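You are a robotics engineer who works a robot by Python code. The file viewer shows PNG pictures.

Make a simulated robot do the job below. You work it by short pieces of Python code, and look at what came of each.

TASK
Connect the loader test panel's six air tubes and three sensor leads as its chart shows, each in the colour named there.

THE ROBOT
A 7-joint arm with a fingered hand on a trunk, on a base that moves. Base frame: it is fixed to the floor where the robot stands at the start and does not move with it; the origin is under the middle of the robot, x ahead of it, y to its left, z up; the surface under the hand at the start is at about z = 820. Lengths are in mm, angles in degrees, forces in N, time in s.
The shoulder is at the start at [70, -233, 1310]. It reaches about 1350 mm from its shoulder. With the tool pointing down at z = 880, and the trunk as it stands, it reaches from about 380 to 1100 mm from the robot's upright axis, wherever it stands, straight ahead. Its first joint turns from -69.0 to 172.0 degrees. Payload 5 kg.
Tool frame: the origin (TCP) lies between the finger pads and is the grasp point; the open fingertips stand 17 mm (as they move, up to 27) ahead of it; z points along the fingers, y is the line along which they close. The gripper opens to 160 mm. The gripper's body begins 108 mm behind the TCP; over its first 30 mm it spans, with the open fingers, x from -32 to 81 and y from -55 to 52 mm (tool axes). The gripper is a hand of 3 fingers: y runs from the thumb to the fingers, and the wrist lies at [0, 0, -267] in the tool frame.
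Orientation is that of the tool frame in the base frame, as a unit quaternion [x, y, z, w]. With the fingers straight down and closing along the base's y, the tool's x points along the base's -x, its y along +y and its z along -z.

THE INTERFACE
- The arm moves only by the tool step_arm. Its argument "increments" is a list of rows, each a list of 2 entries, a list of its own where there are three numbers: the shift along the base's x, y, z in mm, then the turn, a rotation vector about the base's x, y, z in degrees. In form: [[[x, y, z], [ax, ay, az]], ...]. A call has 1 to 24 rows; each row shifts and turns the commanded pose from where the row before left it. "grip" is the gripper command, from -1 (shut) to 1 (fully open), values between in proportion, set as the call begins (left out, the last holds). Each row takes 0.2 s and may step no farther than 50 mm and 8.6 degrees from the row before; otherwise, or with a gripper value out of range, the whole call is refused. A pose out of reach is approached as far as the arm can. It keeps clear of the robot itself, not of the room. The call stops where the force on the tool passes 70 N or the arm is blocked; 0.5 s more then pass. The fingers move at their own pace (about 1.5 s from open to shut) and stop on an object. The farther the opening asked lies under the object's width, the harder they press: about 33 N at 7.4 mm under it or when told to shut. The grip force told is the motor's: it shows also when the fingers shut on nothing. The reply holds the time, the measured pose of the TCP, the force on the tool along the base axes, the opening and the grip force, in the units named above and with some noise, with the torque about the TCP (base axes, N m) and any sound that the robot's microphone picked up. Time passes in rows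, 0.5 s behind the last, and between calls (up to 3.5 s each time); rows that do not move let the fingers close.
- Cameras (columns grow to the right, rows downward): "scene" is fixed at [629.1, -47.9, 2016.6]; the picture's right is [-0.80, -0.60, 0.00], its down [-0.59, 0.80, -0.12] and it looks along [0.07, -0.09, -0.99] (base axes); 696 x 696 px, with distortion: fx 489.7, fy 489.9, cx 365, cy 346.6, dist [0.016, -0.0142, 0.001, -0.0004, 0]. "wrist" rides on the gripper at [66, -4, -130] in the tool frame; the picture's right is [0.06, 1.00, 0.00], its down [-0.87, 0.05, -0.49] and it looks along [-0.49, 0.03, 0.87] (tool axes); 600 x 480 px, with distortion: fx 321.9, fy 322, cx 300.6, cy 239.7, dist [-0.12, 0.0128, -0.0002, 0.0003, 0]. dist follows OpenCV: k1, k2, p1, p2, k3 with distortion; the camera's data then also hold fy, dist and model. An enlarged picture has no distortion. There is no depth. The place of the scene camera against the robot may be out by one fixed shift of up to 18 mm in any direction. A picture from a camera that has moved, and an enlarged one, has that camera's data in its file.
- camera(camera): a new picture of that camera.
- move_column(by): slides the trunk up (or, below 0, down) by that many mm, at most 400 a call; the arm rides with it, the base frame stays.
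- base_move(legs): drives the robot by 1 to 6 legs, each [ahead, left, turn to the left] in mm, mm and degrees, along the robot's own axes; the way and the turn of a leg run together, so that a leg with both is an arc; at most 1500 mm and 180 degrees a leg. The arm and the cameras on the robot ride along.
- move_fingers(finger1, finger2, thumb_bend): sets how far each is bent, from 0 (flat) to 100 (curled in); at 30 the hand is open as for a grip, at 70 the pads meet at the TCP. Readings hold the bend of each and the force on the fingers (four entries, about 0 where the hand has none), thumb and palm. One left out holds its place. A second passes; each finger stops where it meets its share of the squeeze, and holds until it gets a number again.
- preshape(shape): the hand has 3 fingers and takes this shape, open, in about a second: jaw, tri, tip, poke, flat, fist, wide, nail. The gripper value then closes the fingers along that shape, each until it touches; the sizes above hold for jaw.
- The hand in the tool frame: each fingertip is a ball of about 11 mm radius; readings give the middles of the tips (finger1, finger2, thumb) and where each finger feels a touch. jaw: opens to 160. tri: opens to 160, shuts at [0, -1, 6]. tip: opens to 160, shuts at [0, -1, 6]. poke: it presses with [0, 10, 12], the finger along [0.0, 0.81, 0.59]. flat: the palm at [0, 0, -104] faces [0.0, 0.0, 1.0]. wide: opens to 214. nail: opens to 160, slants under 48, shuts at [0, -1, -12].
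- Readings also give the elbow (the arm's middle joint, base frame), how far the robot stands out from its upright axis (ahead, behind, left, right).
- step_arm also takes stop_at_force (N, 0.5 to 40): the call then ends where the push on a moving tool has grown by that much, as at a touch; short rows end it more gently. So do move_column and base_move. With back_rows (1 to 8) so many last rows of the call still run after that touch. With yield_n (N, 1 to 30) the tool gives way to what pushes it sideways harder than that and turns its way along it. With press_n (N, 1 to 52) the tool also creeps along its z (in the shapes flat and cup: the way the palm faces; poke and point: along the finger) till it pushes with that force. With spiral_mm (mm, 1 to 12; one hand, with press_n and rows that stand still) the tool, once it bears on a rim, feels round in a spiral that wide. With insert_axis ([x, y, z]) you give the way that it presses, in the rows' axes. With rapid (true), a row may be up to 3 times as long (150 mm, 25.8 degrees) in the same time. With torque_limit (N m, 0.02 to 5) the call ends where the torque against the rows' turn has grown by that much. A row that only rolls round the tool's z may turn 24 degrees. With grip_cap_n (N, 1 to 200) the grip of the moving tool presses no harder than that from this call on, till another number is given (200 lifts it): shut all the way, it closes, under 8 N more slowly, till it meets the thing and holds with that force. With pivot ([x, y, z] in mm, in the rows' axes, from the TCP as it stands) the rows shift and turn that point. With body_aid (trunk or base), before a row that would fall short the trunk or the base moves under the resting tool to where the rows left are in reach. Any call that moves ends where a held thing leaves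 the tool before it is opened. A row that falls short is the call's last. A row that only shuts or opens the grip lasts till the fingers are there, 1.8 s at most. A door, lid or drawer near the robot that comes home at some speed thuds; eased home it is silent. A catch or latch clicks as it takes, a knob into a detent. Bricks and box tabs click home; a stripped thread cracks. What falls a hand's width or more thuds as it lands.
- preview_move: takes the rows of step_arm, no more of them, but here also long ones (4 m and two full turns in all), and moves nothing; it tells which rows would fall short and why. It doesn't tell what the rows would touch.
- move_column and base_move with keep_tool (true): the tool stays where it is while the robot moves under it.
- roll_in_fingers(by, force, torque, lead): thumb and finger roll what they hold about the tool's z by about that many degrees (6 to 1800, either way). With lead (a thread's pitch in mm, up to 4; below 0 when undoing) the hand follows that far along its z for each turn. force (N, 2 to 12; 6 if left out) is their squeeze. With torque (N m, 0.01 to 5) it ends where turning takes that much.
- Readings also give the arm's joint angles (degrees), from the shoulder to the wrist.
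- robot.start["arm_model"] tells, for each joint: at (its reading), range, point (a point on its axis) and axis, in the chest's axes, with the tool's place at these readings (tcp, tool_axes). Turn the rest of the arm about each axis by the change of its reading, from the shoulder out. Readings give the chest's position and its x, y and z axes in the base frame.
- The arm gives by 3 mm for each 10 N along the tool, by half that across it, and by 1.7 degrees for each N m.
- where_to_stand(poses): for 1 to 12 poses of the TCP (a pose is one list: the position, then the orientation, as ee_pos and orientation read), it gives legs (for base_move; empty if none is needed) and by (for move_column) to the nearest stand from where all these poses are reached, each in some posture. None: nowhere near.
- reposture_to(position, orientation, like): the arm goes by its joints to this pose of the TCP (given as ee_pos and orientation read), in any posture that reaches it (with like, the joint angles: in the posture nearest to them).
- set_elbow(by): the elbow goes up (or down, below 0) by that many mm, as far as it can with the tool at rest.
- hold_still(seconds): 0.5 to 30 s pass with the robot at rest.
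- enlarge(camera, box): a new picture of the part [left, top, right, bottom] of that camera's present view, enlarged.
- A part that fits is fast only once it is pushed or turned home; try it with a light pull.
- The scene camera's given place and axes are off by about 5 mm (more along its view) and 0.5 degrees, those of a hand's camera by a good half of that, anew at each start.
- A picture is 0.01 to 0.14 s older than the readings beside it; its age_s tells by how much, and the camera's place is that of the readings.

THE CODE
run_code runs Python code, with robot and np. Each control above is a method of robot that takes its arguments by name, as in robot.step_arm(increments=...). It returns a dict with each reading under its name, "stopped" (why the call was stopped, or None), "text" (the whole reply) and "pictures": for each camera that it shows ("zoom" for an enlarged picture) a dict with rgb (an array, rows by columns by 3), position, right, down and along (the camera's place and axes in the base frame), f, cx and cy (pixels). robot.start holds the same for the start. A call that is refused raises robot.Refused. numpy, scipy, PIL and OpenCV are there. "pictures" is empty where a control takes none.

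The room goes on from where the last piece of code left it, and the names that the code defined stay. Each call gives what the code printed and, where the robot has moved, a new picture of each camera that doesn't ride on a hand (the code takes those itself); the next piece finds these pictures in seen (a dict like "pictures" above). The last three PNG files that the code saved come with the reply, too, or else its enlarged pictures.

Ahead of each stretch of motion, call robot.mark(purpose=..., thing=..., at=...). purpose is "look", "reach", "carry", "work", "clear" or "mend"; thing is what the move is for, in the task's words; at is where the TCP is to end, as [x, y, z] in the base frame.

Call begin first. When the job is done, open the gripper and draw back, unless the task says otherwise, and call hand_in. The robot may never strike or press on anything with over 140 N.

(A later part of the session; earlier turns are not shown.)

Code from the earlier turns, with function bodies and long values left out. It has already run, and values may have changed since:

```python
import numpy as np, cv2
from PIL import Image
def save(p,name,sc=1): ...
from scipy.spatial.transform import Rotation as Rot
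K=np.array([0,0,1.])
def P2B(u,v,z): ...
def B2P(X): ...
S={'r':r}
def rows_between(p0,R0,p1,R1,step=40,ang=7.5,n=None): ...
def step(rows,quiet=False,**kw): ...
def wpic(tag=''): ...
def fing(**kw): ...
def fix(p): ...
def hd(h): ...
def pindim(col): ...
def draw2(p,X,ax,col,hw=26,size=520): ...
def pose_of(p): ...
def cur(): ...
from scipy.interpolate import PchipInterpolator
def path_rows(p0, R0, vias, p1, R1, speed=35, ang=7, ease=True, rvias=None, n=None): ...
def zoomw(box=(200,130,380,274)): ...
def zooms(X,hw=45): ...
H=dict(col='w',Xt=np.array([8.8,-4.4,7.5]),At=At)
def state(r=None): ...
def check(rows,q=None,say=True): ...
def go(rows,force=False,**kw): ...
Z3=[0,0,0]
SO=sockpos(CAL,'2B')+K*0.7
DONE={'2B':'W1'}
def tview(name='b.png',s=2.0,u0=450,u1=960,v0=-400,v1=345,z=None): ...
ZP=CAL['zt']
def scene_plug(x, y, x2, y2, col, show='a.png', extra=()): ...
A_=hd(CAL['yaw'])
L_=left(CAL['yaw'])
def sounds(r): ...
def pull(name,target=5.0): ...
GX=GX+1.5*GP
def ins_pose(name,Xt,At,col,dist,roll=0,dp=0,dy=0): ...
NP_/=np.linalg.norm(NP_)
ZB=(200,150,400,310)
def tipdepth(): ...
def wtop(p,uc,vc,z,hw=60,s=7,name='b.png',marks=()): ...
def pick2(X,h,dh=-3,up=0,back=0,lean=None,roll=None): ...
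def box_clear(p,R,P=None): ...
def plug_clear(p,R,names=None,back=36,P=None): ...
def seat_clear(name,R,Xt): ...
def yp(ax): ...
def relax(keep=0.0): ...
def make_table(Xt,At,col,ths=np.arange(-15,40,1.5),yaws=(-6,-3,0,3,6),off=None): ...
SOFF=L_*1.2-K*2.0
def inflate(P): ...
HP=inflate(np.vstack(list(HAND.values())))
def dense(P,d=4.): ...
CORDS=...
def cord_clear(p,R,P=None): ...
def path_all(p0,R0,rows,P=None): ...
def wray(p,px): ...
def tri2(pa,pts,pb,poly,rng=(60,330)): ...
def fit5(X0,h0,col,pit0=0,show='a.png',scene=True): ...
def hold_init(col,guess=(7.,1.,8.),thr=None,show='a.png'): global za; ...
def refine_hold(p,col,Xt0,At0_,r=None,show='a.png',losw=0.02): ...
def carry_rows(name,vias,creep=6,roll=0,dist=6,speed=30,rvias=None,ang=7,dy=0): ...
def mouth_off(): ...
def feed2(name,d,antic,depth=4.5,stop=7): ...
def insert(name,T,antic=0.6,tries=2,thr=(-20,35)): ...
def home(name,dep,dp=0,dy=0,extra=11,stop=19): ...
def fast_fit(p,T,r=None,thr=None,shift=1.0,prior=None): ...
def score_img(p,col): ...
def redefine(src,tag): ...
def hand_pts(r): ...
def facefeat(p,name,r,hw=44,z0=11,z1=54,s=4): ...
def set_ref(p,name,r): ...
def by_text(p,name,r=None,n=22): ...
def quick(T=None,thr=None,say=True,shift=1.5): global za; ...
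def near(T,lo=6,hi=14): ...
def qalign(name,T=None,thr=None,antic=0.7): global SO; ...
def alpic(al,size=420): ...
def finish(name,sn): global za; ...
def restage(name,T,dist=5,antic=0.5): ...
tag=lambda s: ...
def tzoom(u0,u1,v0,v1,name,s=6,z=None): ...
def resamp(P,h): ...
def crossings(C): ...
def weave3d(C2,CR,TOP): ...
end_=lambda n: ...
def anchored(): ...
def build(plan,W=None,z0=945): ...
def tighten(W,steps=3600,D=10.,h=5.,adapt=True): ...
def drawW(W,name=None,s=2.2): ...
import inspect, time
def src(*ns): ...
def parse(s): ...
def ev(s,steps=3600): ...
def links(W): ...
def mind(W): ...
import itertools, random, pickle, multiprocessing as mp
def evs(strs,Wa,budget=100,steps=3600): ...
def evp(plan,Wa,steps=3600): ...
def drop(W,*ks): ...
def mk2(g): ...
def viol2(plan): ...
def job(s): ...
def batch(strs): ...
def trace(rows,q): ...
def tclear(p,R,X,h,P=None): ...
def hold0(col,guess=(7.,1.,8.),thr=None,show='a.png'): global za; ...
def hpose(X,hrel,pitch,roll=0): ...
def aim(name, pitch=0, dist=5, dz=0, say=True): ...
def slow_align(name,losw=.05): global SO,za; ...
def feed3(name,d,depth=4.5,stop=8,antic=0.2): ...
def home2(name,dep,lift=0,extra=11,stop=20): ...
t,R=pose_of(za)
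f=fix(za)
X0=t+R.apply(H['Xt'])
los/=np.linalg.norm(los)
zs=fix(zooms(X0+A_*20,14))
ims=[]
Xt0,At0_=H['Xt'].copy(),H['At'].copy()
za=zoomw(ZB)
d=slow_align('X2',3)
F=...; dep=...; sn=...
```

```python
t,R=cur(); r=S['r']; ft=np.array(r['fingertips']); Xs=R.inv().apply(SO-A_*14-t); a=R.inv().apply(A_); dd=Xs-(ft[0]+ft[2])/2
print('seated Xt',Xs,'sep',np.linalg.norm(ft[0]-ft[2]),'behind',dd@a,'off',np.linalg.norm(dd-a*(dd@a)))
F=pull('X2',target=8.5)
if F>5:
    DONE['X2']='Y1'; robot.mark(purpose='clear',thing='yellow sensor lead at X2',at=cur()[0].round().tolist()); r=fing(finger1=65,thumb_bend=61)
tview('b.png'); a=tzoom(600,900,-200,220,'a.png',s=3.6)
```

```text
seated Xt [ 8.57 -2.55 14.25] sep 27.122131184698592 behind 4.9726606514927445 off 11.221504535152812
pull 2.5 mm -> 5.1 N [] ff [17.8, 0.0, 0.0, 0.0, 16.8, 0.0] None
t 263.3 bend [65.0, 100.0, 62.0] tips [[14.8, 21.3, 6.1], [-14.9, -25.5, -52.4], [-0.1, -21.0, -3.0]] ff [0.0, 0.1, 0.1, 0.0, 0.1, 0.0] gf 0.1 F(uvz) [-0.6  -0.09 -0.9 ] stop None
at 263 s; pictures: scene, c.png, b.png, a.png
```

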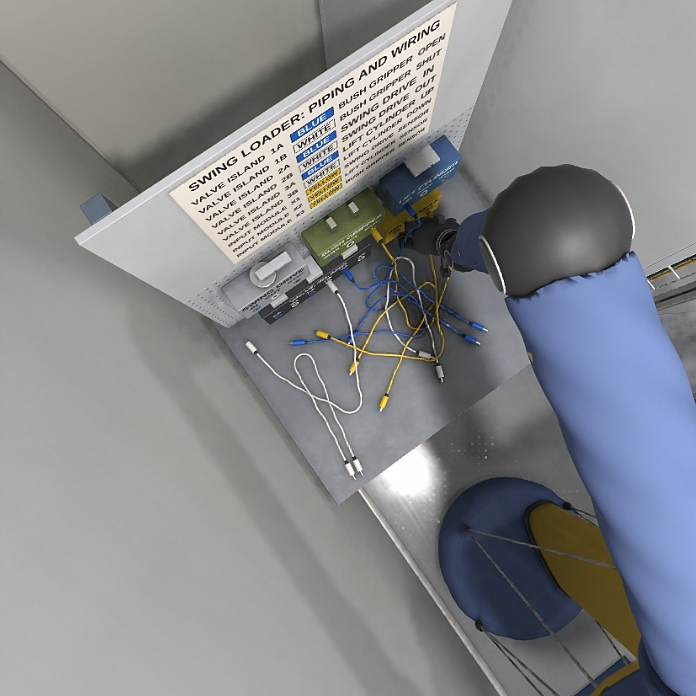

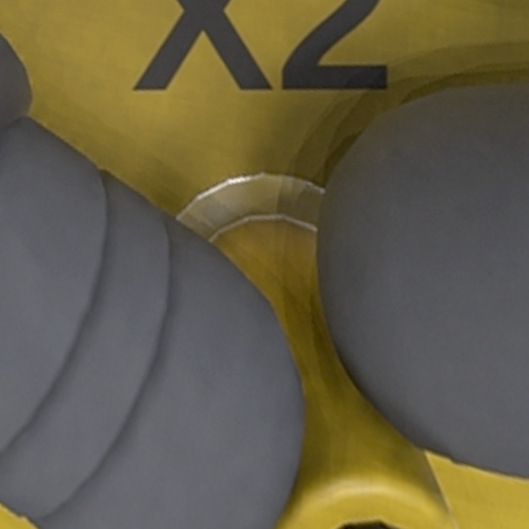

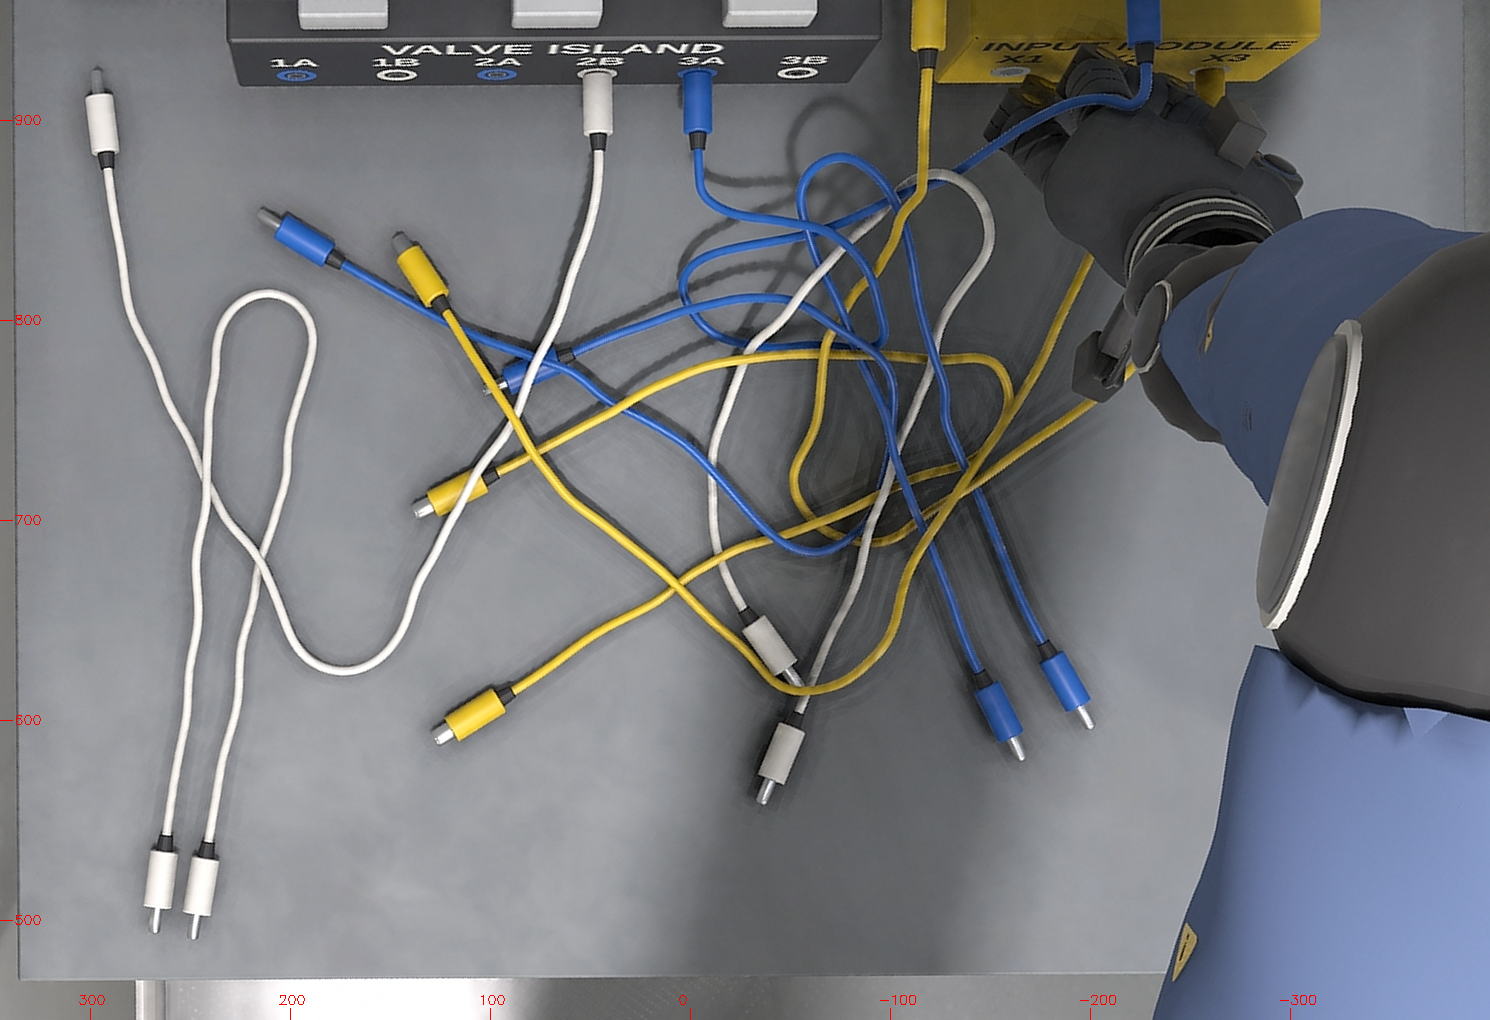

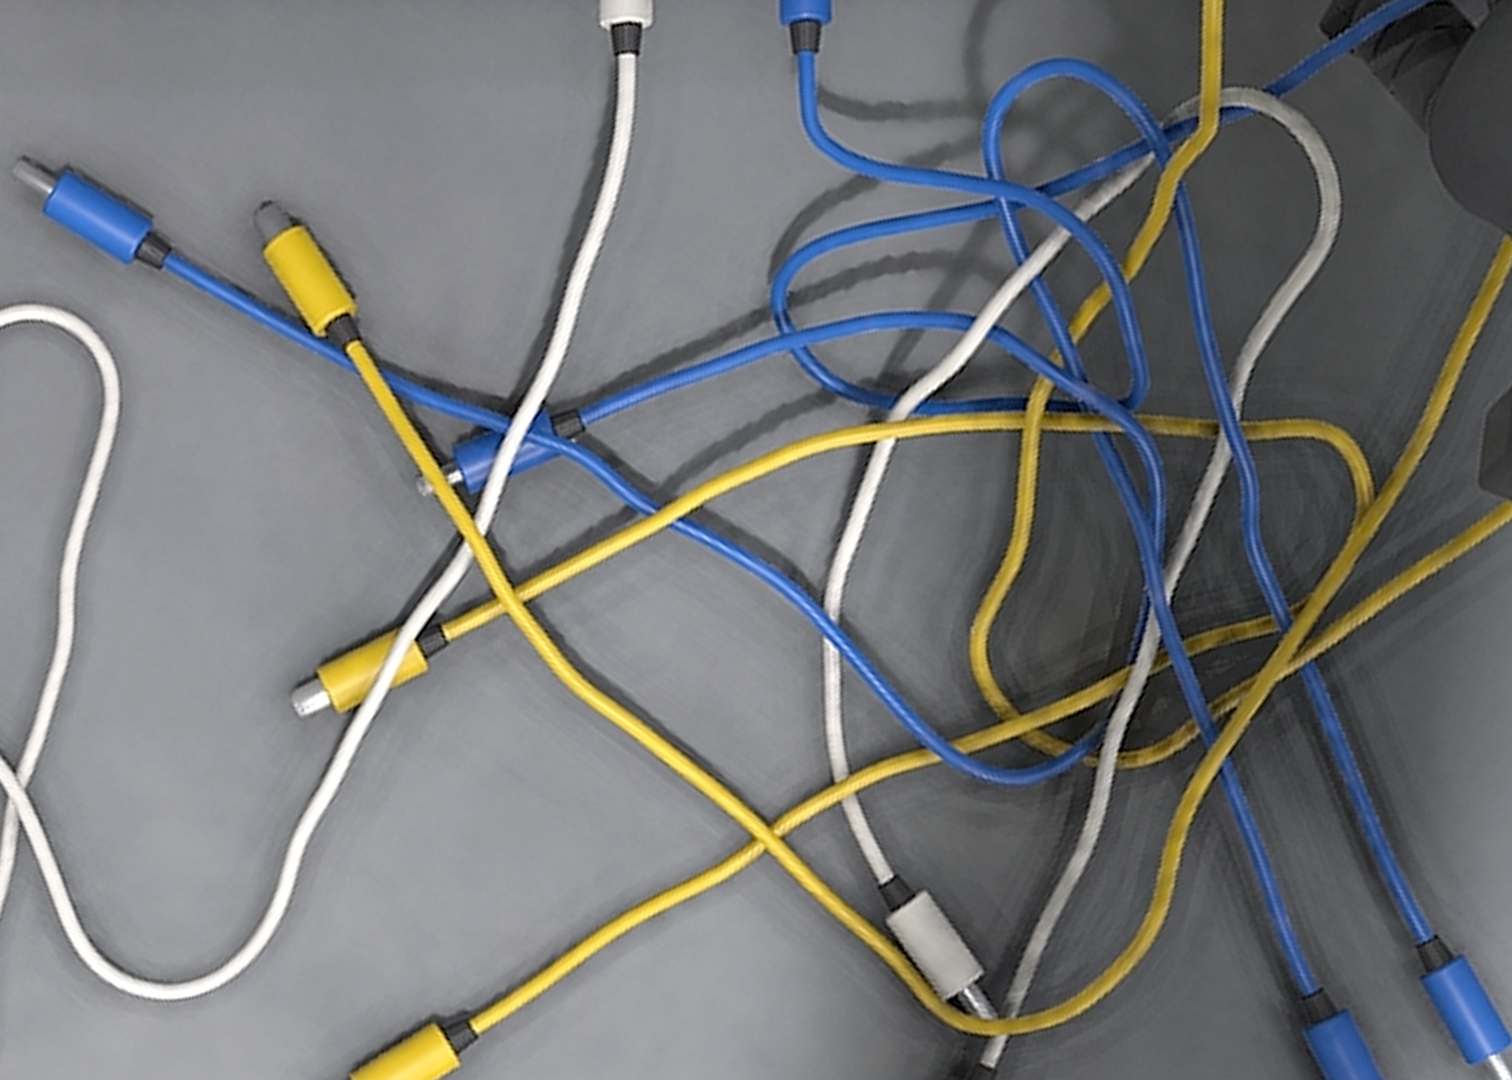

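```python
from scipy.interpolate import splprep, splev
def trace_px(TRp,u1,v1,s):
    C={}
    for k,P in TRp.items():
        P=np.array(P,float); P=np.c_[u1-P[:,1]/s,v1-P[:,0]/s]; d=np.r_[0,np.cumsum(np.linalg.norm(np.diff(P,axis=0),axis=1))]; C[k]=PchipInterpolator(d,P)(np.linspace(0,d[-1],int(d[-1]/3)))
    return C
TRp=dict(
Y3=[(1213,0),(1212,130),(1170,185),(1140,255),(1085,320),(1040,390),(1028,470),(1020,555),(980,630),(990,700),(1040,740),(1110,762),(1170,750),(1240,700),(1330,640),(1420,575),(1512,510)],
B3=[(805,55),(812,135),(870,170),(1000,186),(1070,220),(1120,275),(1140,360),(1115,395),(1020,403),(900,402),(820,375),(778,305),(810,250),(900,225),(1000,210),(1100,170),(1200,125),(1275,90),(1400,10)],
B2=[(1320,1000),(1265,865),(1215,745),(1165,620),(1135,510),(1095,430),(1060,340),(1020,260),(993,170),(1000,105),(1055,65),(1120,90),(1160,150),(1187,220),(1205,350),(1240,450),(1255,550),(1310,670),(1370,820),(1430,945)],
W3=[(890,885),(845,790),(830,650),(840,560),(895,420),(975,340),(1060,235),(1140,172),(1180,110),(1240,85),(1310,130),(1330,210),(1300,290),(1250,360),(1220,460),(1175,570),(1145,690),(1108,800),(1060,900),(1000,1050)],
Y2=[(370,675),(440,635),(560,580),(700,495),(850,440),(1000,430),(1150,432),(1320,432),(1365,480),(1345,570),(1290,612),(1200,645),(1100,695),(960,748),(840,790),(740,860),(600,935),(470,1030)],
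B1=[(470,470),(580,420),(700,370),(850,325),(950,318),(1030,355),(1100,400),(1150,450),(1160,530),(1135,620),(1112,700),(1085,750),(1020,778),(960,755),(900,700),(820,615),(720,545),(630,495),(560,440),(450,408),(350,365),(170,265),(100,220)],
W1=[(628,55),(620,160),(570,320),(520,420),(480,530),(400,650),(300,850),(250,960),(170,993),(90,960),(0,760),(-200,420),(-260,100)])
C2=trace_px(TRp,900,220,3.6); CR=crossings(C2)
for n,(a,i,b,j,P) in enumerate(CR): print(n,a,b,(int((220-P[1])*3.6),int((900-P[0])*3.6)),end=' | ')
```

```text
0 Y3 B3 (1212, 119) | 1 Y3 B3 (1121, 279) | 2 Y3 B3 (1037, 402) | 3 Y3 B2 (1173, 179) | 4 Y3 B2 (1063, 347) | 5 Y3 B2 (1207, 726) | 6 Y3 B2 (1304, 657) | 7 Y3 W3 (1212, 91) | 8 Y3 W3 (1122, 761) | 9 Y3 Y2 (1032, 430) | 10 Y3 Y2 (1017, 727) | 11 Y3 B1 (1050, 366) | 12 Y3 B1 (1077, 755) | 13 B3 B3 (1035, 198) | 14 B3 B2 (994, 184) | 15 B3 B2 (1082, 399) | 16 B3 B2 (1000, 209) | 17 B3 B2 (1157, 144) | 18 B3 W3 (1074, 222) | 19 B3 W3 (908, 402) | 20 B3 W3 (1156, 144) | 21 B3 W3 (1268, 93) | 22 B3 B1 (1097, 398) | 23 B3 B1 (788, 338) | 24 B2 W3 (1163, 614) | 25 B2 W3 (1026, 274) | 26 B2 W3 (1157, 144) | 27 B2 W3 (1231, 421) | 28 B2 Y2 (1177, 655) | 29 B2 Y2 (1095, 431) | 30 B2 Y2 (1234, 432) | 31 B2 Y2 (1282, 615) | 32 B2 B1 (1151, 571) | 33 B2 B1 (1076, 383) | 34 W3 Y2 (844, 787) | 35 W3 Y2 (885, 436) | 36 W3 Y2 (1228, 432) | 37 W3 Y2 (1150, 669) | 38 W3 B1 (831, 625) | 39 W3 B1 (985, 328) | 40 Y2 B1 (663, 514) | 41 Y2 B1 (1138, 431) | 42 Y2 B1 (1116, 687) | 43 Y2 B1 (952, 750) | 44 Y2 W1 (393, 660) | 45 B1 B1 (546, 434) | 46 B1 W1 (508, 452) | 47 B1 W1 (517, 425) |
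at 263 s; pictures: none, as the robot has not moved
```

```python
TOP='Y3 B3 Y3 Y3 B2 B2 Y3 Y3 W3 Y3 Y2 B1 B1 B3 B3 B2 B2 B2 B3 W3 B3 W3 B1 B1 B2 W3 B2 B2 B2 Y2 B2 B2 B2 B1 Y2 Y2 W3 W3 B1 W3 Y2 B1 Y2 B1 W1 - W1 W1'.split(); assert len(TOP)==len(CR)
W0=weave3d(C2,CR,TOP)
def anchored(cut={}):
    W={k:v.copy() for k,v in W0.items()}; sh=np.array([-22,12,0.])
    for k in W: W[k]+=sh
    for (k,e),uv in cut.items():
        P=W[k]; i=np.linalg.norm(P[:,:2]-sh[:2]-uv,axis=1).argmin(); W[k]=P[:i+1] if e else P[i:]
    y=W['Y3']; i=np.argmax(y[:,0]<858); W['Y3']=np.vstack([end_('GS'),[856,-76,1160],[850,-80,1160],[856,-100,930],y[i:],end_('X3')])
    b=W['B3']; i=np.argmax(b[:,0]<850); j=np.argmax(b[:,1]<-135); W['B3']=np.vstack([end_('3A'),b[i:j],[855,-138,930],[850,-138,1160],[861,-164,1160],end_('UP')])
    w=W['W1']; W['W1']=np.vstack([end_('2B'),w[np.argmax(w[:,0]<845):]])
    P=W['B2']; P[:,0]=np.where(P[:,0]>842,842+(P[:,0]-842)*.45,P[:,0])
    return W
Wn=anchored({('B1',0):(785,50),('Y2',0):(727,90)}); print(mind(Wn)); drawW(Wn,'a.png')
def mk2(g):
    bs,ws,ends,order=g; m={'Y2':PAIRS['Y'][0],'B1':PAIRS['B'][bs],'B2':PAIRS['B'][1-bs],'W3':(('3B','DOWN'),('1B','SHUT'))[ws]}; it=[]
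    for k,e in zip(m,ends): it+=[(k,e,m[k][0]),(k,1-e,m[k][1])]
    it.append(('W1',1,'OUT')); return [it[i] for i in order]
EV2={}; t0=time.time(); cache2={}; pool=[]
for bs,ws in itertools.product((0,1),repeat=2):
    for ends in itertools.product((0,1),repeat=4):
        best=[]
        for rep_ in range(80):
            lo=[0,2,4,6]; up=[1,3,5,7,8]; random.shuffle(lo); random.shuffle(up); g=(bs,ws,ends,tuple(lo+up)); p=mk2(g); best.append((proxy(p,Wn,cache2),g))
        pool.append(min(best))
pool.sort(); G={pstr(mk2(g)):g for c,g in pool}
batch(list(G)); print(time.time()-t0)
def top(n=16):
    for s,r in sorted(EV2.items(),key=lambda x:x[1][0])[:n]: print(r[0],r[1],s,'|',' '.join(f'{k}:{v}' for k,v in r[2].items()))
top(24)
```

```text
[(np.float64(5.6), 'B2', 'B1', [732.0, -90.0, 881.0]), (np.float64(6.5), 'W3', 'B1', [724.0, -89.0, 878.0]), (np.float64(6.9), 'B3', 'W3', [850.0, -100.0, 869.0]), (np.float64(8.3), 'B2', 'W3', [696.0, -89.0, 887.0]), (np.float64(8.8), 'Y3', 'B2', [775.0, -66.0, 881.0])]
112.13300681114197
424 2759 Y2a>X1 B1a>2A W3a>3B B2a>1A Y2b>SS W3b>DOWN W1b>OUT B1b>IN B2b>OPEN | Y3:419 B3:422 B2:423 W3:420 Y2:423 B1:424 W1:228
425 2754 Y2a>X1 B1a>2A B2a>1A W3b>1B Y2b>SS B2b>OPEN W3a>SHUT B1b>IN W1b>OUT | Y3:424 B3:409 B2:421 W3:423 Y2:425 B1:425 W1:227
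428 2790 B1a>2A W3a>3B B2a>1A Y2b>X1 W3b>DOWN Y2a>SS W1b>OUT B2b>OPEN B1b>IN | Y3:428 B3:427 B2:426 W3:427 Y2:428 B1:425 W1:229
429 2760 B1a>2A B2a>1A Y2b>X1 W3b>1B B1b>IN B2b>OPEN Y2a>SS W3a>SHUT W1b>OUT | Y3:420 B3:408 B2:427 W3:425 Y2:424 B1:429 W1:227
430 2713 B1a>2A W3a>1B B2a>1A Y2b>X1 W3b>SHUT B1b>IN W1b>OUT B2b>OPEN Y2a>SS | Y3:423 B3:347 B2:430 W3:430 Y2:428 B1:429 W1:226
432 2775 Y2a>X1 B2a>1A B1b>2A W3b>1B B2b>OPEN W1b>OUT B1a>IN W3a>SHUT Y2b>SS | Y3:427 B3:395 B2:431 W3:427 Y2:428 B1:432 W1:235
433 2676 Y2a>X1 B1a>2A W3a>1B B2a>1A Y2b>SS W3b>SHUT B2b>OPEN W1b>OUT B1b>IN | Y3:412 B3:396 B2:418 W3:388 Y2:403 B1:433 W1:226
434 2754 Y2a>X1 B1a>2A B2a>1A W3b>3B B2b>OPEN W3a>DOWN Y2b>SS W1b>OUT B1b>IN | Y3:417 B3:434 B2:423 W3:413 Y2:420 B1:417 W1:230
435 2871 Y2a>X1 B1a>1A B2a>2A W3a>1B Y2b>SS W3b>SHUT B2b>IN W1b>OUT B1b>OPEN | Y3:421 B3:435 B2:434 W3:429 Y2:425 B1:417 W1:310
435 2768 B1b>2A B2a>1A W3b>3B Y2a>X1 B2b>OPEN W3a>DOWN W1b>OUT B1a>IN Y2b>SS | Y3:435 B3:396 B2:427 W3:427 Y2:425 B1:432 W1:226
435 2790 B1a>2A B2b>1A Y2a>X1 W3a>1B B2a>OPEN Y2b>SS W3b>SHUT B1b>IN W1b>OUT | Y3:429 B3:402 B2:433 W3:432 Y2:435 B1:433 W1:226
438 2829 W3a>3B Y2a>X1 B1b>2A B2a>1A W3b>DOWN W1b>OUT B1a>IN B2b>OPEN Y2b>SS | Y3:433 B3:427 B2:430 W3:437 Y2:436 B1:438 W1:228
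440 2803 B1b>2A B2a>1A Y2b>X1 W3b>1B Y2a>SS W1b>OUT B2b>OPEN B1a>IN W3a>SHUT | Y3:431 B3:440 B2:419 W3:430 Y2:424 B1:430 W1:229
442 2791 B1b>2A B2a>1A Y2b>X1 W3b>3B W1b>OUT Y2a>SS B2b>OPEN B1a>IN W3a>DOWN | Y3:442 B3:405 B2:420 W3:413 Y2:441 B1:442 W1:228
447 2760 B1a>2A B2a>1A Y2b>X1 W3b>3B Y2a>SS B1b>IN W1b>OUT B2b>OPEN W3a>DOWN | Y3:425 B3:387 B2:447 W3:411 Y2:437 B1:423 W1:230
450 2899 Y2a>X1 W3a>3B B1a>1A B2a>2A B1b>OPEN W3b>DOWN Y2b>SS B2b>IN W1b>OUT | Y3:418 B3:450 B2:434 W3:440 Y2:430 B1:415 W1:312
450 2893 B1b>2A B2b>1A W3a>1B Y2a>X1 W1b>OUT B2a>OPEN B1a>IN W3b>SHUT Y2b>SS | Y3:444 B3:435 B2:447 W3:444 Y2:444 B1:450 W1:229
451 2846 B1b>1A Y2a>X1 B2a>2A W3b>3B Y2b>SS B2b>IN W3a>DOWN B1a>OPEN W1b>OUT | Y3:442 B3:443 B2:420 W3:423 Y2:451 B1:434 W1:233
451 2815 Y2a>X1 B1b>1A W3a>1B B2a>2A W3b>SHUT B1a>OPEN Y2b>SS B2b>IN W1b>OUT | Y3:420 B3:441 B2:415 W3:435 Y2:423 B1:451 W1:230
451 2827 B1b>2A W3a>1B Y2a>X1 B2a>1A W3b>SHUT W1b>OUT B2b>OPEN Y2b>SS B1a>IN | Y3:425 B3:449 B2:441 W3:393 Y2:442 B1:451 W1:226
451 2883 B1a>2A B2b>1A W3a>3B Y2a>X1 B1b>IN B2a>OPEN Y2b>SS W1b>OUT W3b>DOWN | Y3:447 B3:423 B2:445 W3:451 Y2:450 B1:441 W1:226
452 2830 B1b>1A W3a>1B B2a>2A Y2b>X1 W3b>SHUT B2b>IN Y2a>SS W1b>OUT B1a>OPEN | Y3:438 B3:404 B2:427 W3:452 Y2:442 B1:439 W1:228
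453 2818 Y2b>X1 B1b>2A W3a>1B B2a>1A W3b>SHUT W1b>OUT Y2a>SS B2b>OPEN B1a>IN | Y3:442 B3:363 B2:442 W3:447 Y2:453 B1:446 W1:225
456 2915 Y2a>X1 W3b>1B B2a>2A B1a>1A B1b>OPEN Y2b>SS B2b>IN W1b>OUT W3a>SHUT | Y3:447 B3:419 B2:456 W3:447 Y2:453 B1:446 W1:247
at 263 s; pictures: a.png
```

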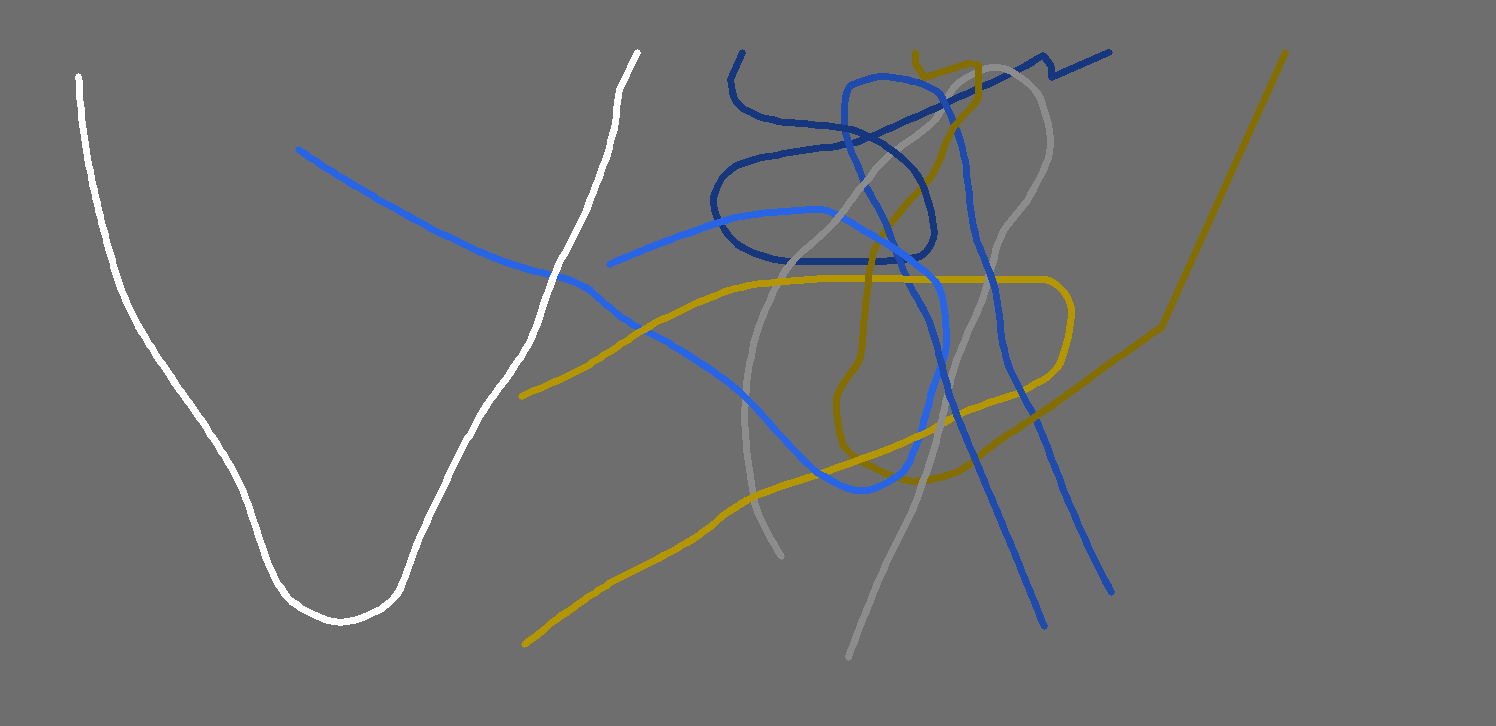

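```python
redefine('''
def tipR(Xt,At,r):
    ft=np.array(r['fingertips'])[[0,2]]; d=ft-Xt; return np.linalg.norm(d-(d@At)[:,None]*At,axis=1)
def refine_hold(p,col,Xt0,At0_,r=None,show='a.png',losw=0.002,Rw=0.01,Rs=34.8):
    r=r or S['r']; t,R=pose_of(p); f=fix(p); X0=t+R.apply(Xt0); a=R.apply(At0_); pr_=prep2([f],col,X0,balls=[balls_of(r,p)]); los=X0-f['position']; los/=np.linalg.norm(los)
    y0,p0=np.degrees([np.arctan2(a[1],a[0]),np.arcsin(a[2])]); B=np.stack([f['right'],f['down'],los],1); Ri=R.inv().as_matrix()
    def cf(x,lev):
        X=X0+B@x[:3]; ax=axis_of(y0+x[3],p0+x[4])
        return cost2(pr_,X,ax,col,lev)+losw*(x[2]/3)**2+0.01*((x[3]/8)**4+(x[4]/8)**4)+Rw*((tipR(Ri@(X-t),Ri@ax,r).sum()-Rs)/1.2)**2
    x=np.zeros(5)
    for lev in (1,2): x=nm(lambda x:cf(x,lev),x,[.7,.7,2,2,2])
    X=X0+B@x[:3]; ax=axis_of(y0+x[3],p0+x[4]); H.update(col=col,Xt=R.inv().apply(X-t),At=R.inv().apply(ax),X=X,ax=ax)
    ft=np.array(r['fingertips']); d=H['Xt']-(ft[0]+ft[2])/2; al=d@H['At']
    print('hold',H['Xt'],H['At'],'cost',round(cf(x,2),3),'x',x.round(1),'| behind',round(al,1),'off axis',round(np.linalg.norm(d-al*H['At']),1),'R',tipR(H['Xt'],H['At'],r).round(1),'yaw,pitch',yp(ax).round(1))
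    if show: Image.fromarray(draw2(f,X,ax,col,hw=24,size=600)).save(show)
    return X,ax
def hold0(col,off=(0,1.,11.),thr=None,show='a.png',ths=np.arange(-27,13,3.)):
    global za
    ft=np.array(S['r']['fingertips']); T=make_table((ft[0]+ft[2])/2+np.array(off),At0,col,ths=ths,yaws=(-4,0,4),off=0.)
    za=zoomw(ZB); Xt,At,tt,c=fast_fit(za,T,thr=thr,shift=4.5); print('first guess',Xt,tt,round(c,2))
    refine_hold(za,col,Xt,At,show=None,Rw=0); print('  (above: picture only)')
    return refine_hold(za,col,H['Xt'],H['At'],show=show)
def slow_align(name,losw=.02,Rw=.01):
    global za,SO
    za=zoomw(ZB); X,ax=refine_hold(za,H['col'],H['Xt'],H['At'],show=None,losw=losw,Rw=Rw); s=sockpos(CAL,name); Xs,c=by_text(za,name); src_='text'
    if c<.55: Xs,c,im=findsock2(za,name,(X,ax,H['col']),3.75); src_='ring'
    SO=Xs; d=SO-(X+ax*tipoff(H['col'])); print('socket by',src_,round(c,2),'off',B2P(SO-s),'socket-tip',np.round([d@A_,d@L_,d[2]],2)); S['al']=(za,X,ax,SO,name); return d
def lows(p,R):
    Q=p+R.apply(HPO); return round(Q[np.isin(HN,['f1tip','f1d']),2].min()-819.6,1),round(Q[np.isin(HN,['thtip','thd']),2].min()-819.6,1)
''','hold3')
Xp,h=scene_plug(446,308,396,232,'y')
CORDS['UP']=dense([P2B(876,-164,1024),P2B(855,-160,1000),P2B(845,-135,940),P2B(835,-100,900)]); CORDS['2B']=dense([P2B(876,50,873),P2B(845,55,866),P2B(810,66,848),P2B(775,80,838)])
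p0,R0=cur(); p1,R1=pick2(Xp,h,dh=-10,up=26,back=-12,lean=10,roll=-6)
vias=[p0-A_*25+K*6,p0-A_*85+K*40,P2B(745,-110,975),P2B(750,30,960),P2B(800,118,905)]
rows=path_rows(p0,R0,vias,p1,R1,speed=42); path_all(p0,R0,rows); check(rows)
for bk in (-13,0):
    pg,Rg=pick2(Xp,h,dh=-10,up=1,back=bk,lean=10,roll=-6); print('at pick',box_clear(pg,Rg),plug_clear(pg,Rg),cord_clear(pg,Rg),lows(pg,Rg))
```

```text
plug [822.2  134.28 826.63] heading rel 33.1
0 [ 867. -199.  895.] box (33.0, 'f1d') wall 122 tab 56 {'X3': (24.1, 'thtip'), 'X2': (12.0, 'f1tip')} {'X3': (24, 'thtip'), 'UP': (2, 'f1p')}
1 [ 830. -201.  913.] box (71.8, 'f1d') wall 117 tab 74 {} {'UP': (16, 'f2m')}
2 [ 798. -195.  936.] box (99, None) wall 121 tab 98 {} {}
3 [ 775. -168.  956.] box (99, None) wall 144 tab 118 {} {}
4 [ 755. -135.  971.] box (99, None) wall 175 tab 132 {} {}
5 [742. -97. 975.] box (99, None) wall 210 tab 136 {} {}
6 [738. -57. 972.] box (99, None) wall 244 tab 134 {} {}
7 [741. -16. 968.] box (99, None) wall 279 tab 129 {} {}
8 [749.  24. 961.] box (99, None) wall 294 tab 123 {} {}
9 [760.  61. 949.] box (99, None) wall 261 tab 111 {} {}
10 [777.  93. 930.] box (99, None) wall 232 tab 92 {} {}
11 [799. 117. 906.] box (99, None) wall 211 tab 68 {} {}
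12 [823. 132. 877.] box (75.3, 'thtip') wall 199 tab 37 {} {'2B': (16, 'thd')}
13 [833. 136. 864.] box (65.3, 'thtip') wall 196 tab 24 {} {'2B': (7, 'thmid')}
sim: rows 14 margin 23 clear 110 ok True end [  8. 100. -96. 101.  36. -29.  66.] elbow [ 646.  -64. 1551.]
at pick (66.6, 'thd') {} {'2B': (2, 'thmid')} (np.float64(4.0), np.float64(-0.6))
at pick (77.2, 'thd') {} {'2B': (1, 'thmid')} (np.float64(4.0), np.float64(-0.6))
at 263 s; pictures: a.png
```

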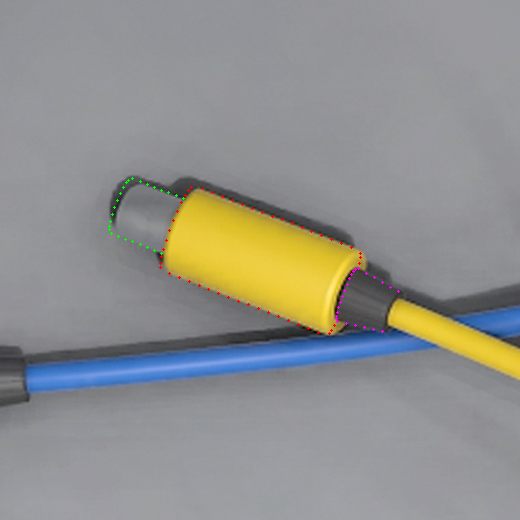

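```python
robot.mark(purpose='reach',thing='yellow sensor lead, plug for LIFT CYLINDER SENSOR',at=p1.round().tolist())
r=go(rows); state(); Xq,hq,pq=fit5(Xp,h,'y',scene=False); p=wpic('hovY1a'); wtop(p,820,135,824,hw=50,s=7,name='b.png')
```

```text
sim: rows 14 margin 23 clear 110 ok True end [  8. 100. -96. 101.  36. -29.  66.] elbow [ 646.  -64. 1551.]
t 266.6 P [834.86 139.61 862.6 ] F(uvz) [1.02 0.43 0.7 ] M [0.0, 0.01, -0.03] open 29.6 gf 0.1 J [8.1, 99.8, -95.2, 101.2, 35.2, -29.1, 65.6] stop: None
J [8.1, 99.8, -95.2, 101.2, 35.2, -29.1, 65.6] elbow [ 639.  -56. 1556.] cl 155 P [834.86 139.61 862.6 ] base [-137.3, 61.5, 63.1] ff [0.1, 0.1, 0.1, 0.1, 0.0, 0.0] stop None []
plug [820.66 133.53 830.01] heading rel 32.1 pitch -11.2 cost -0.57
at 267 s; pictures: scene, a.png, b.png
```

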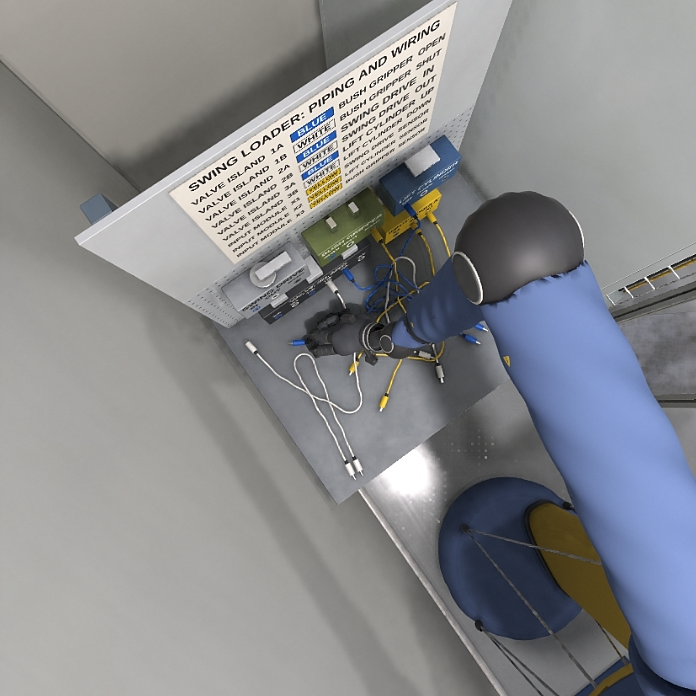

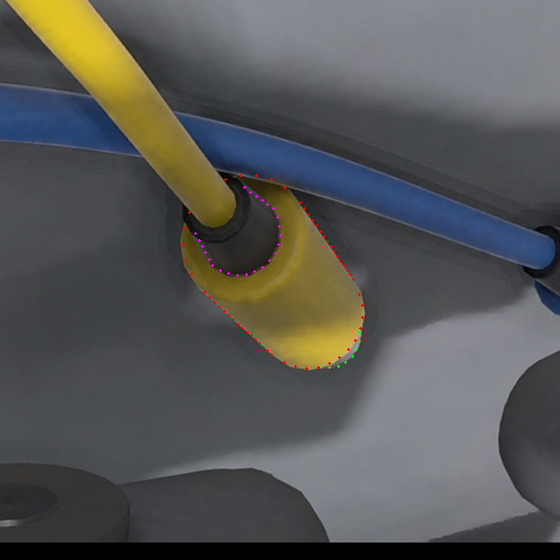

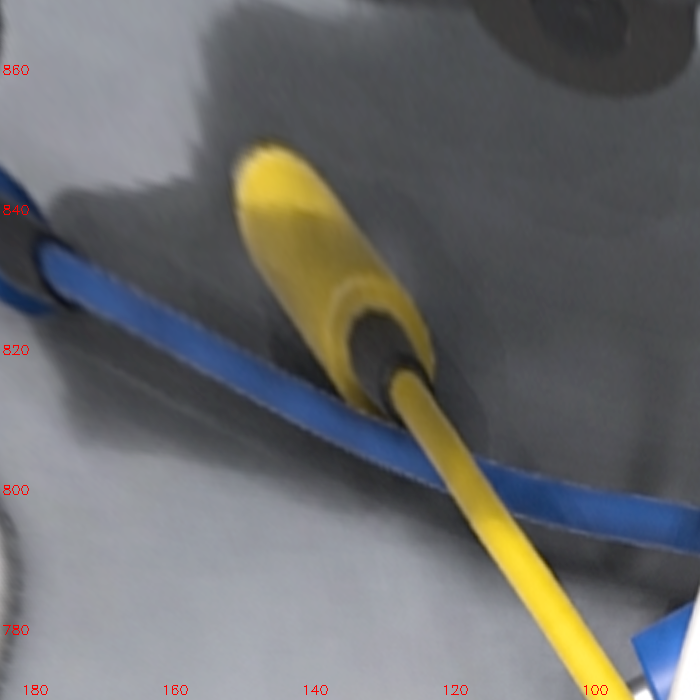

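```python
Xg=np.array([Xq[0],Xq[1],ZP]); p0,R0=cur()
pa,Ra=pick2(Xg,hq,dh=-10,up=13,back=-15,lean=6,roll=-4); pb,Rb=pick2(Xg,hq,dh=-10,up=3,back=-15,lean=5,roll=-3); pg,Rg=pick2(Xg,hq,dh=-10,up=1.2,back=0,lean=5,roll=-3); print(lows(pg,Rg))
rows=rows_between(p0,R0,pa,Ra,n=1)+rows_between(pa,Ra,pb,Rb,n=1)+rows_between(pb,Rb,pg,Rg,n=2)
robot.mark(purpose='reach',thing='yellow sensor lead, plug for LIFT CYLINDER SENSOR',at=pg.round().tolist())
r=go(rows); t,R=cur(); print(B2P(t-pg),r['finger forces'],[None if q is None else B2P(t+R.apply(q)).round() for q in r.get('touch',[])])
Xq2,hq2,pq2=fit5(Xq,hq,'y',pit0=-2,scene=False); print('plug in tool',R.inv().apply(Xq2-t),'want',GX); save(zoomw((160,120,440,344)),'b.png')
```

```text
(np.float64(5.7), np.float64(-0.5))
sim: rows 4 margin 44 clear 140 ok True end [  8.  99. -96.  99.  35. -24.  71.] elbow [ 647.  -60. 1541.]
t 267.9 P [824.44 127.1  839.7 ] F(uvz) [1.66 1.05 2.5 ] M [-0.14, 0.04, 0.1] open 29.3 gf 0.5 J [7.5, 98.8, -95.9, 99.2, 34.3, -23.9, 70.7] stop: None
[ 1.25  0.09 -0.  ] [0.0, 0.0, 0.1, 0.0, 0.5, 0.0] [None, None, array([821.,  85., 819.])]
plug [824.46 133.29 827.72] heading rel 37.2 pitch -7.4 cost -0.56
plug in tool [ 5.48 -0.53 10.97] want [7.7  0.14 9.79]
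at 269 s; pictures: scene, a.png, b.png
```

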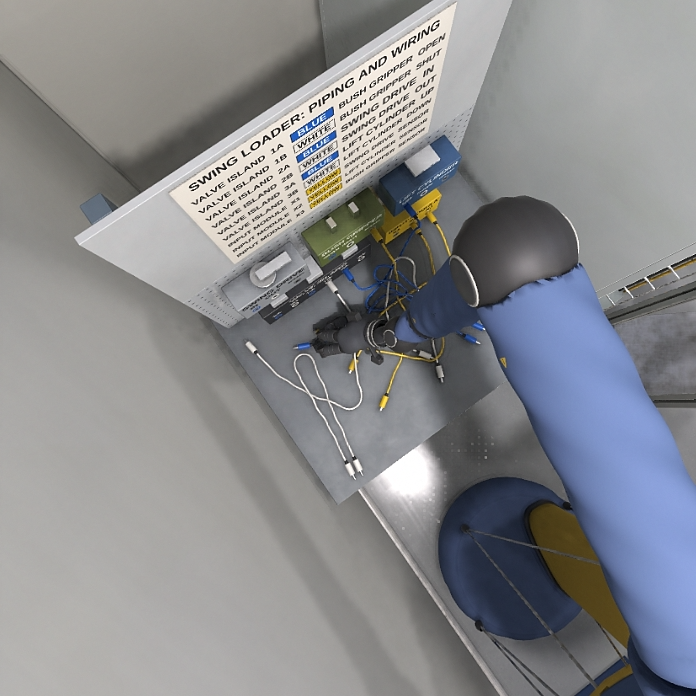

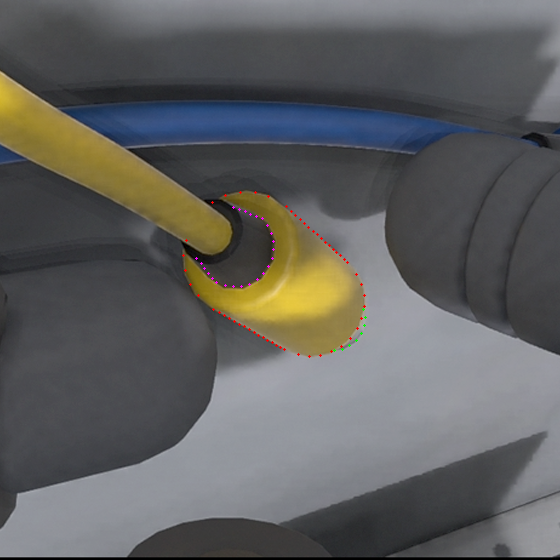

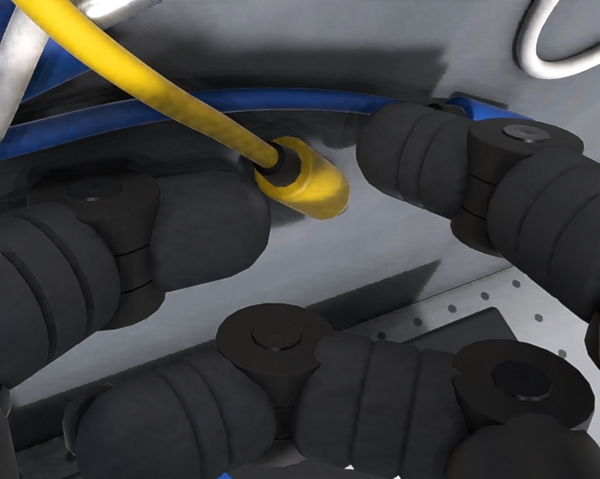

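```python
r=step([[(hd(hq2)*2.3).tolist(),Z3]],quiet=True); r=fing(finger1=77); ff=r['finger forces']
def lift_firm(col,**kw):
    r=step([[(K*4).tolist(),Z3],[(K*6).tolist(),Z3]],quiet=True); print('lifted ff',r['finger forces'])
    if min(r['finger forces'][0],r['finger forces'][4])<3: print('not held'); save(zoomw(ZB),'a.png'); return False
    r=fing(thumb_bend=66); hold0(col,**kw); return True
if min(ff[0],ff[4])>8: lift_firm('y')
else: save(zoomw(ZB),'a.png')
```

```text
t 271.1 bend [75.0, 100.0, 60.0] tips [[14.7, 1.5, -1.4], [-14.9, -25.5, -52.4], [0.7, -22.8, -4.2]] ff [12.6, 0.0, 0.0, 0.0, 12.4, 0.0] gf 12.2 F(uvz) [0.2  0.69 4.4 ] stop None
lifted ff [13.1, 0.0, 0.0, 0.0, 14.1, 0.1]
t 272.9 bend [73.0, 100.0, 67.0] tips [[14.7, 5.7, 1.1], [-14.9, -25.5, -52.4], [-0.2, -16.1, 0.7]] ff [13.2, 0.0, 0.0, 0.0, 14.3, 0.0] gf 13.8 F(uvz) [-1.04  0.3   0.  ] stop None
first guess [ 7.25 -3.95 11.89] [-3. -0.] -0.34
hold [ 6.6  -4.25 13.18] [-0.71  0.35  0.61] cost -0.346 x [-0.3  0.1  1.4 -1.9 -1.2] | behind 8.3 off axis 9.1 R [14.7 17.1] yaw,pitch [30.1  2.7]
  (above: picture only)
hold [ 5.34 -4.14 16.41] [-0.72  0.36  0.59] cost -0.336 x [ 0.1 -0.   3.5 -0.1  1.3] | behind 11.0 off axis 11.2 R [16.4 18.1] yaw,pitch [29.9  4. ]
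at 273 s; pictures: scene, a.png
```

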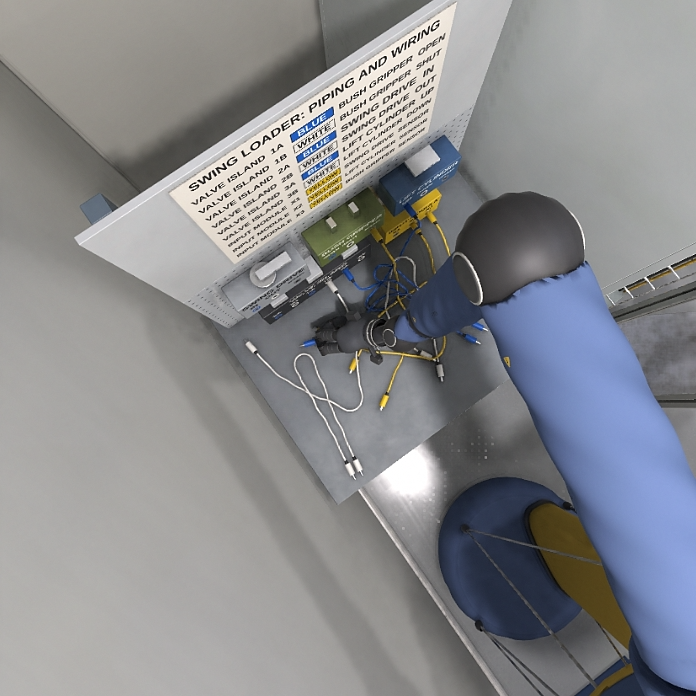

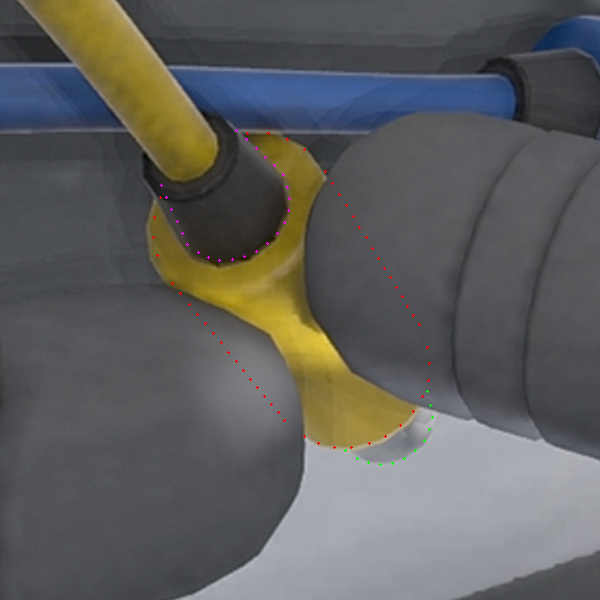

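```python
H['Xt']=np.array([5.95,-4.2,14.8]); za=zoomw(ZB); X,ax=refine_hold(za,'y',H['Xt'],H['At'],losw=3,Rw=0,show=None); TB=make_table(H['Xt'],H['At'],'y',ths=np.arange(-12,40,1.5))
p0,R0=cur(); At=Rot.from_rotvec(-NP_*np.radians(5)).apply(H['At']); pb,Rb=ins_pose('LS',H['Xt'],At,'y',9,-15,0,0); pb=pb+SOFF-K*.8
print('seat',seat_clear('LS',Rb,H['Xt']))
pm,Rm=hpose(P2B(690,-60,1110),8,10,-10)
rows=path_rows(p0,R0,[P2B(800,120,900),P2B(735,60,1020),pm,P2B(690,-225,1110),P2B(790,-268,1060)],pb,Rb,speed=42,rvias=[(.42,Rm)]); path_all(p0,R0,rows,HP); trace(rows,None); check(rows)
```

```text
hold [ 5.87 -4.24 14.79] [-0.71  0.36  0.61] cost -0.337 x [-0.   0.1  0.   0.3 -0.8] | behind 9.8 off axis 10.0 R [15.6 17.4] yaw,pitch [30.2  3.2]
seat 8.2
0 [815. 125. 870.] box (85.0, 'thtip') wall 206 tab 30 {} {'2B': (8, 'thd')}
1 [797. 119. 906.] box (99, None) wall 209 tab 66 {} {}
2 [779. 108. 940.] box (99, None) wall 216 tab 101 {} {}
3 [761.  91. 972.] box (99, None) wall 229 tab 133 {} {}
4 [ 745.   72. 1003.] box (99, None) wall 245 tab 164 {} {}
5 [ 728.   51. 1033.] box (99, None) wall 263 tab 194 {} {}
6 [ 714.   28. 1063.] box (99, None) wall 283 tab 224 {} {}
7 [ 702.    3. 1091.] box (99, None) wall 306 tab 252 {} {}
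8 [ 691.  -27. 1115.] box (99, None) wall 281 tab 276 {} {}
9 [ 683.  -65. 1125.] box (99, None) wall 246 tab 286 {} {}
10 [ 680. -105. 1124.] box (99, None) wall 207 tab 285 {} {}
11 [ 680. -145. 1121.] box (99, None) wall 168 tab 282 {} {}
12 [ 683. -185. 1117.] box (99, None) wall 129 tab 278 {} {}
13 [ 690. -224. 1110.] box (99, None) wall 91 tab 272 {} {}
14 [ 715. -249. 1095.] box (99, None) wall 67 tab 257 {} {}
15 [ 749. -261. 1078.] box (99, None) wall 56 tab 239 {} {}
16 [ 785. -268. 1062.] box (99, None) wall 50 tab 223 {} {}
17 [ 823. -269. 1049.] box (76.4, 'f2m') wall 49 tab 211 {} {}
18 [ 862. -266. 1040.] box (35.1, 'f2m') wall 53 tab 202 {} {}
19 [ 878. -263. 1037.] box (19.4, 'f2m') wall 56 tab 199 {} {}
     [  8. 102. -95. 104.  34. -27.  71.] 40 167 [ 643.  -65. 1574.]
     [  8. 112. -96. 121.  33. -40.  71.] 23 242 [ 618.  -75. 1671.]
     [   7.  121. -101.  133.   38.  -48.   71.] 11 239 [ 584.  -81. 1750.]
     [   6.  128. -113.  138.   46.  -44.   68.] 6 191 [ 545.  -85. 1811.]
     [   8.  126. -127.  132.   52.  -33.   69.] 12 97 [ 549. -100. 1799.]
     [   6.  122. -128.  118.   45.  -26.   83.] 19 48 [ 574.  -93. 1761.]
     [   4.  118. -118.  103.   30.  -17.   98.] 29 72 [ 594.  -79. 1730.]
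     [   4.  118. -117.  101.   28.  -15.   99.] 29 78 [ 596.  -77. 1726.]
sim: rows 20 margin 6 clear 48 ok True end [   4.  118. -117.  101.   28.  -15.   99.] elbow [ 596.  -77. 1726.]
at 273 s; pictures: 709_zoom.png
```

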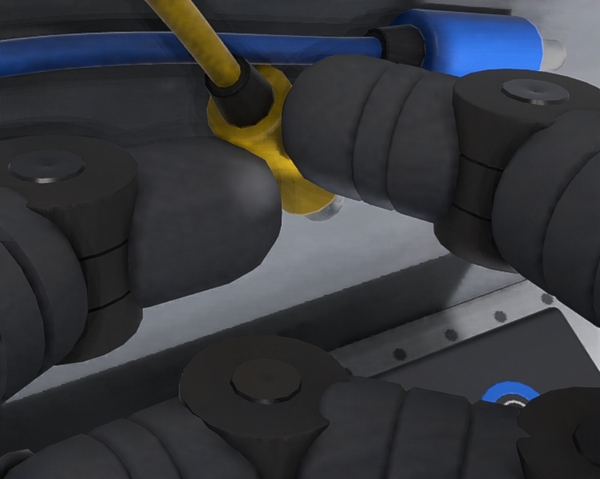

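```python
robot.mark(purpose='carry',thing='yellow sensor lead to LIFT CYLINDER SENSOR',at=pb.round().tolist())
r=go(rows); d=qalign('LS',TB); state()
def both(name,hw=26):
    z,X,ax,so,_=S['al']; zs=fix(zooms(X+ax*20,14)); Image.fromarray(np.hstack([alpic(S['al'],480),draw2(zs,X+ax*0,ax,H['col'],hw=34,size=480)])).save('a.png'); return zs
zs=both('LS')
```

```text
sim: rows 20 margin 6 clear 48 ok True end [   4.  118. -117.  101.   28.  -15.   99.] elbow [ 596.  -77. 1726.]
t 277.2 P [ 801.01 -271.81 1060.2 ] F(uvz) [-0.19 -0.06 -0.3 ] M [0.03, -0.01, -0.04] open 2.6 gf 0.1 J [6.8, 120.0, -124.7, 110.5, 37.6, -21.8, 90.2] stop: stopped in row 19: the held thing left the tool; the commanded pose is now the measured one
quick: Xt [ 4.83 -3.99 13.03] th [12.87  0.04] cost -0.01 yaw,pitch [ 1.3 10.8]
socket by ring 0.87 off [ 0.    0.56 -1.51] socket-tip [ 84.49   6.76 -27.04]
J [6.8, 120.0, -124.7, 110.5, 37.6, -21.8, 90.2] elbow [ 578.  -82. 1747.] cl 47 P [ 801.01 -271.81 1060.2 ] base [-137.2, 61.4, 63.1] ff [0.1, 0.1, 0.0, 0.0, 0.1, 0.0] stop stopped in row 19: the held thing left the tool; the commanded pose is now the measured one []
at 277 s; pictures: scene, a.png
```

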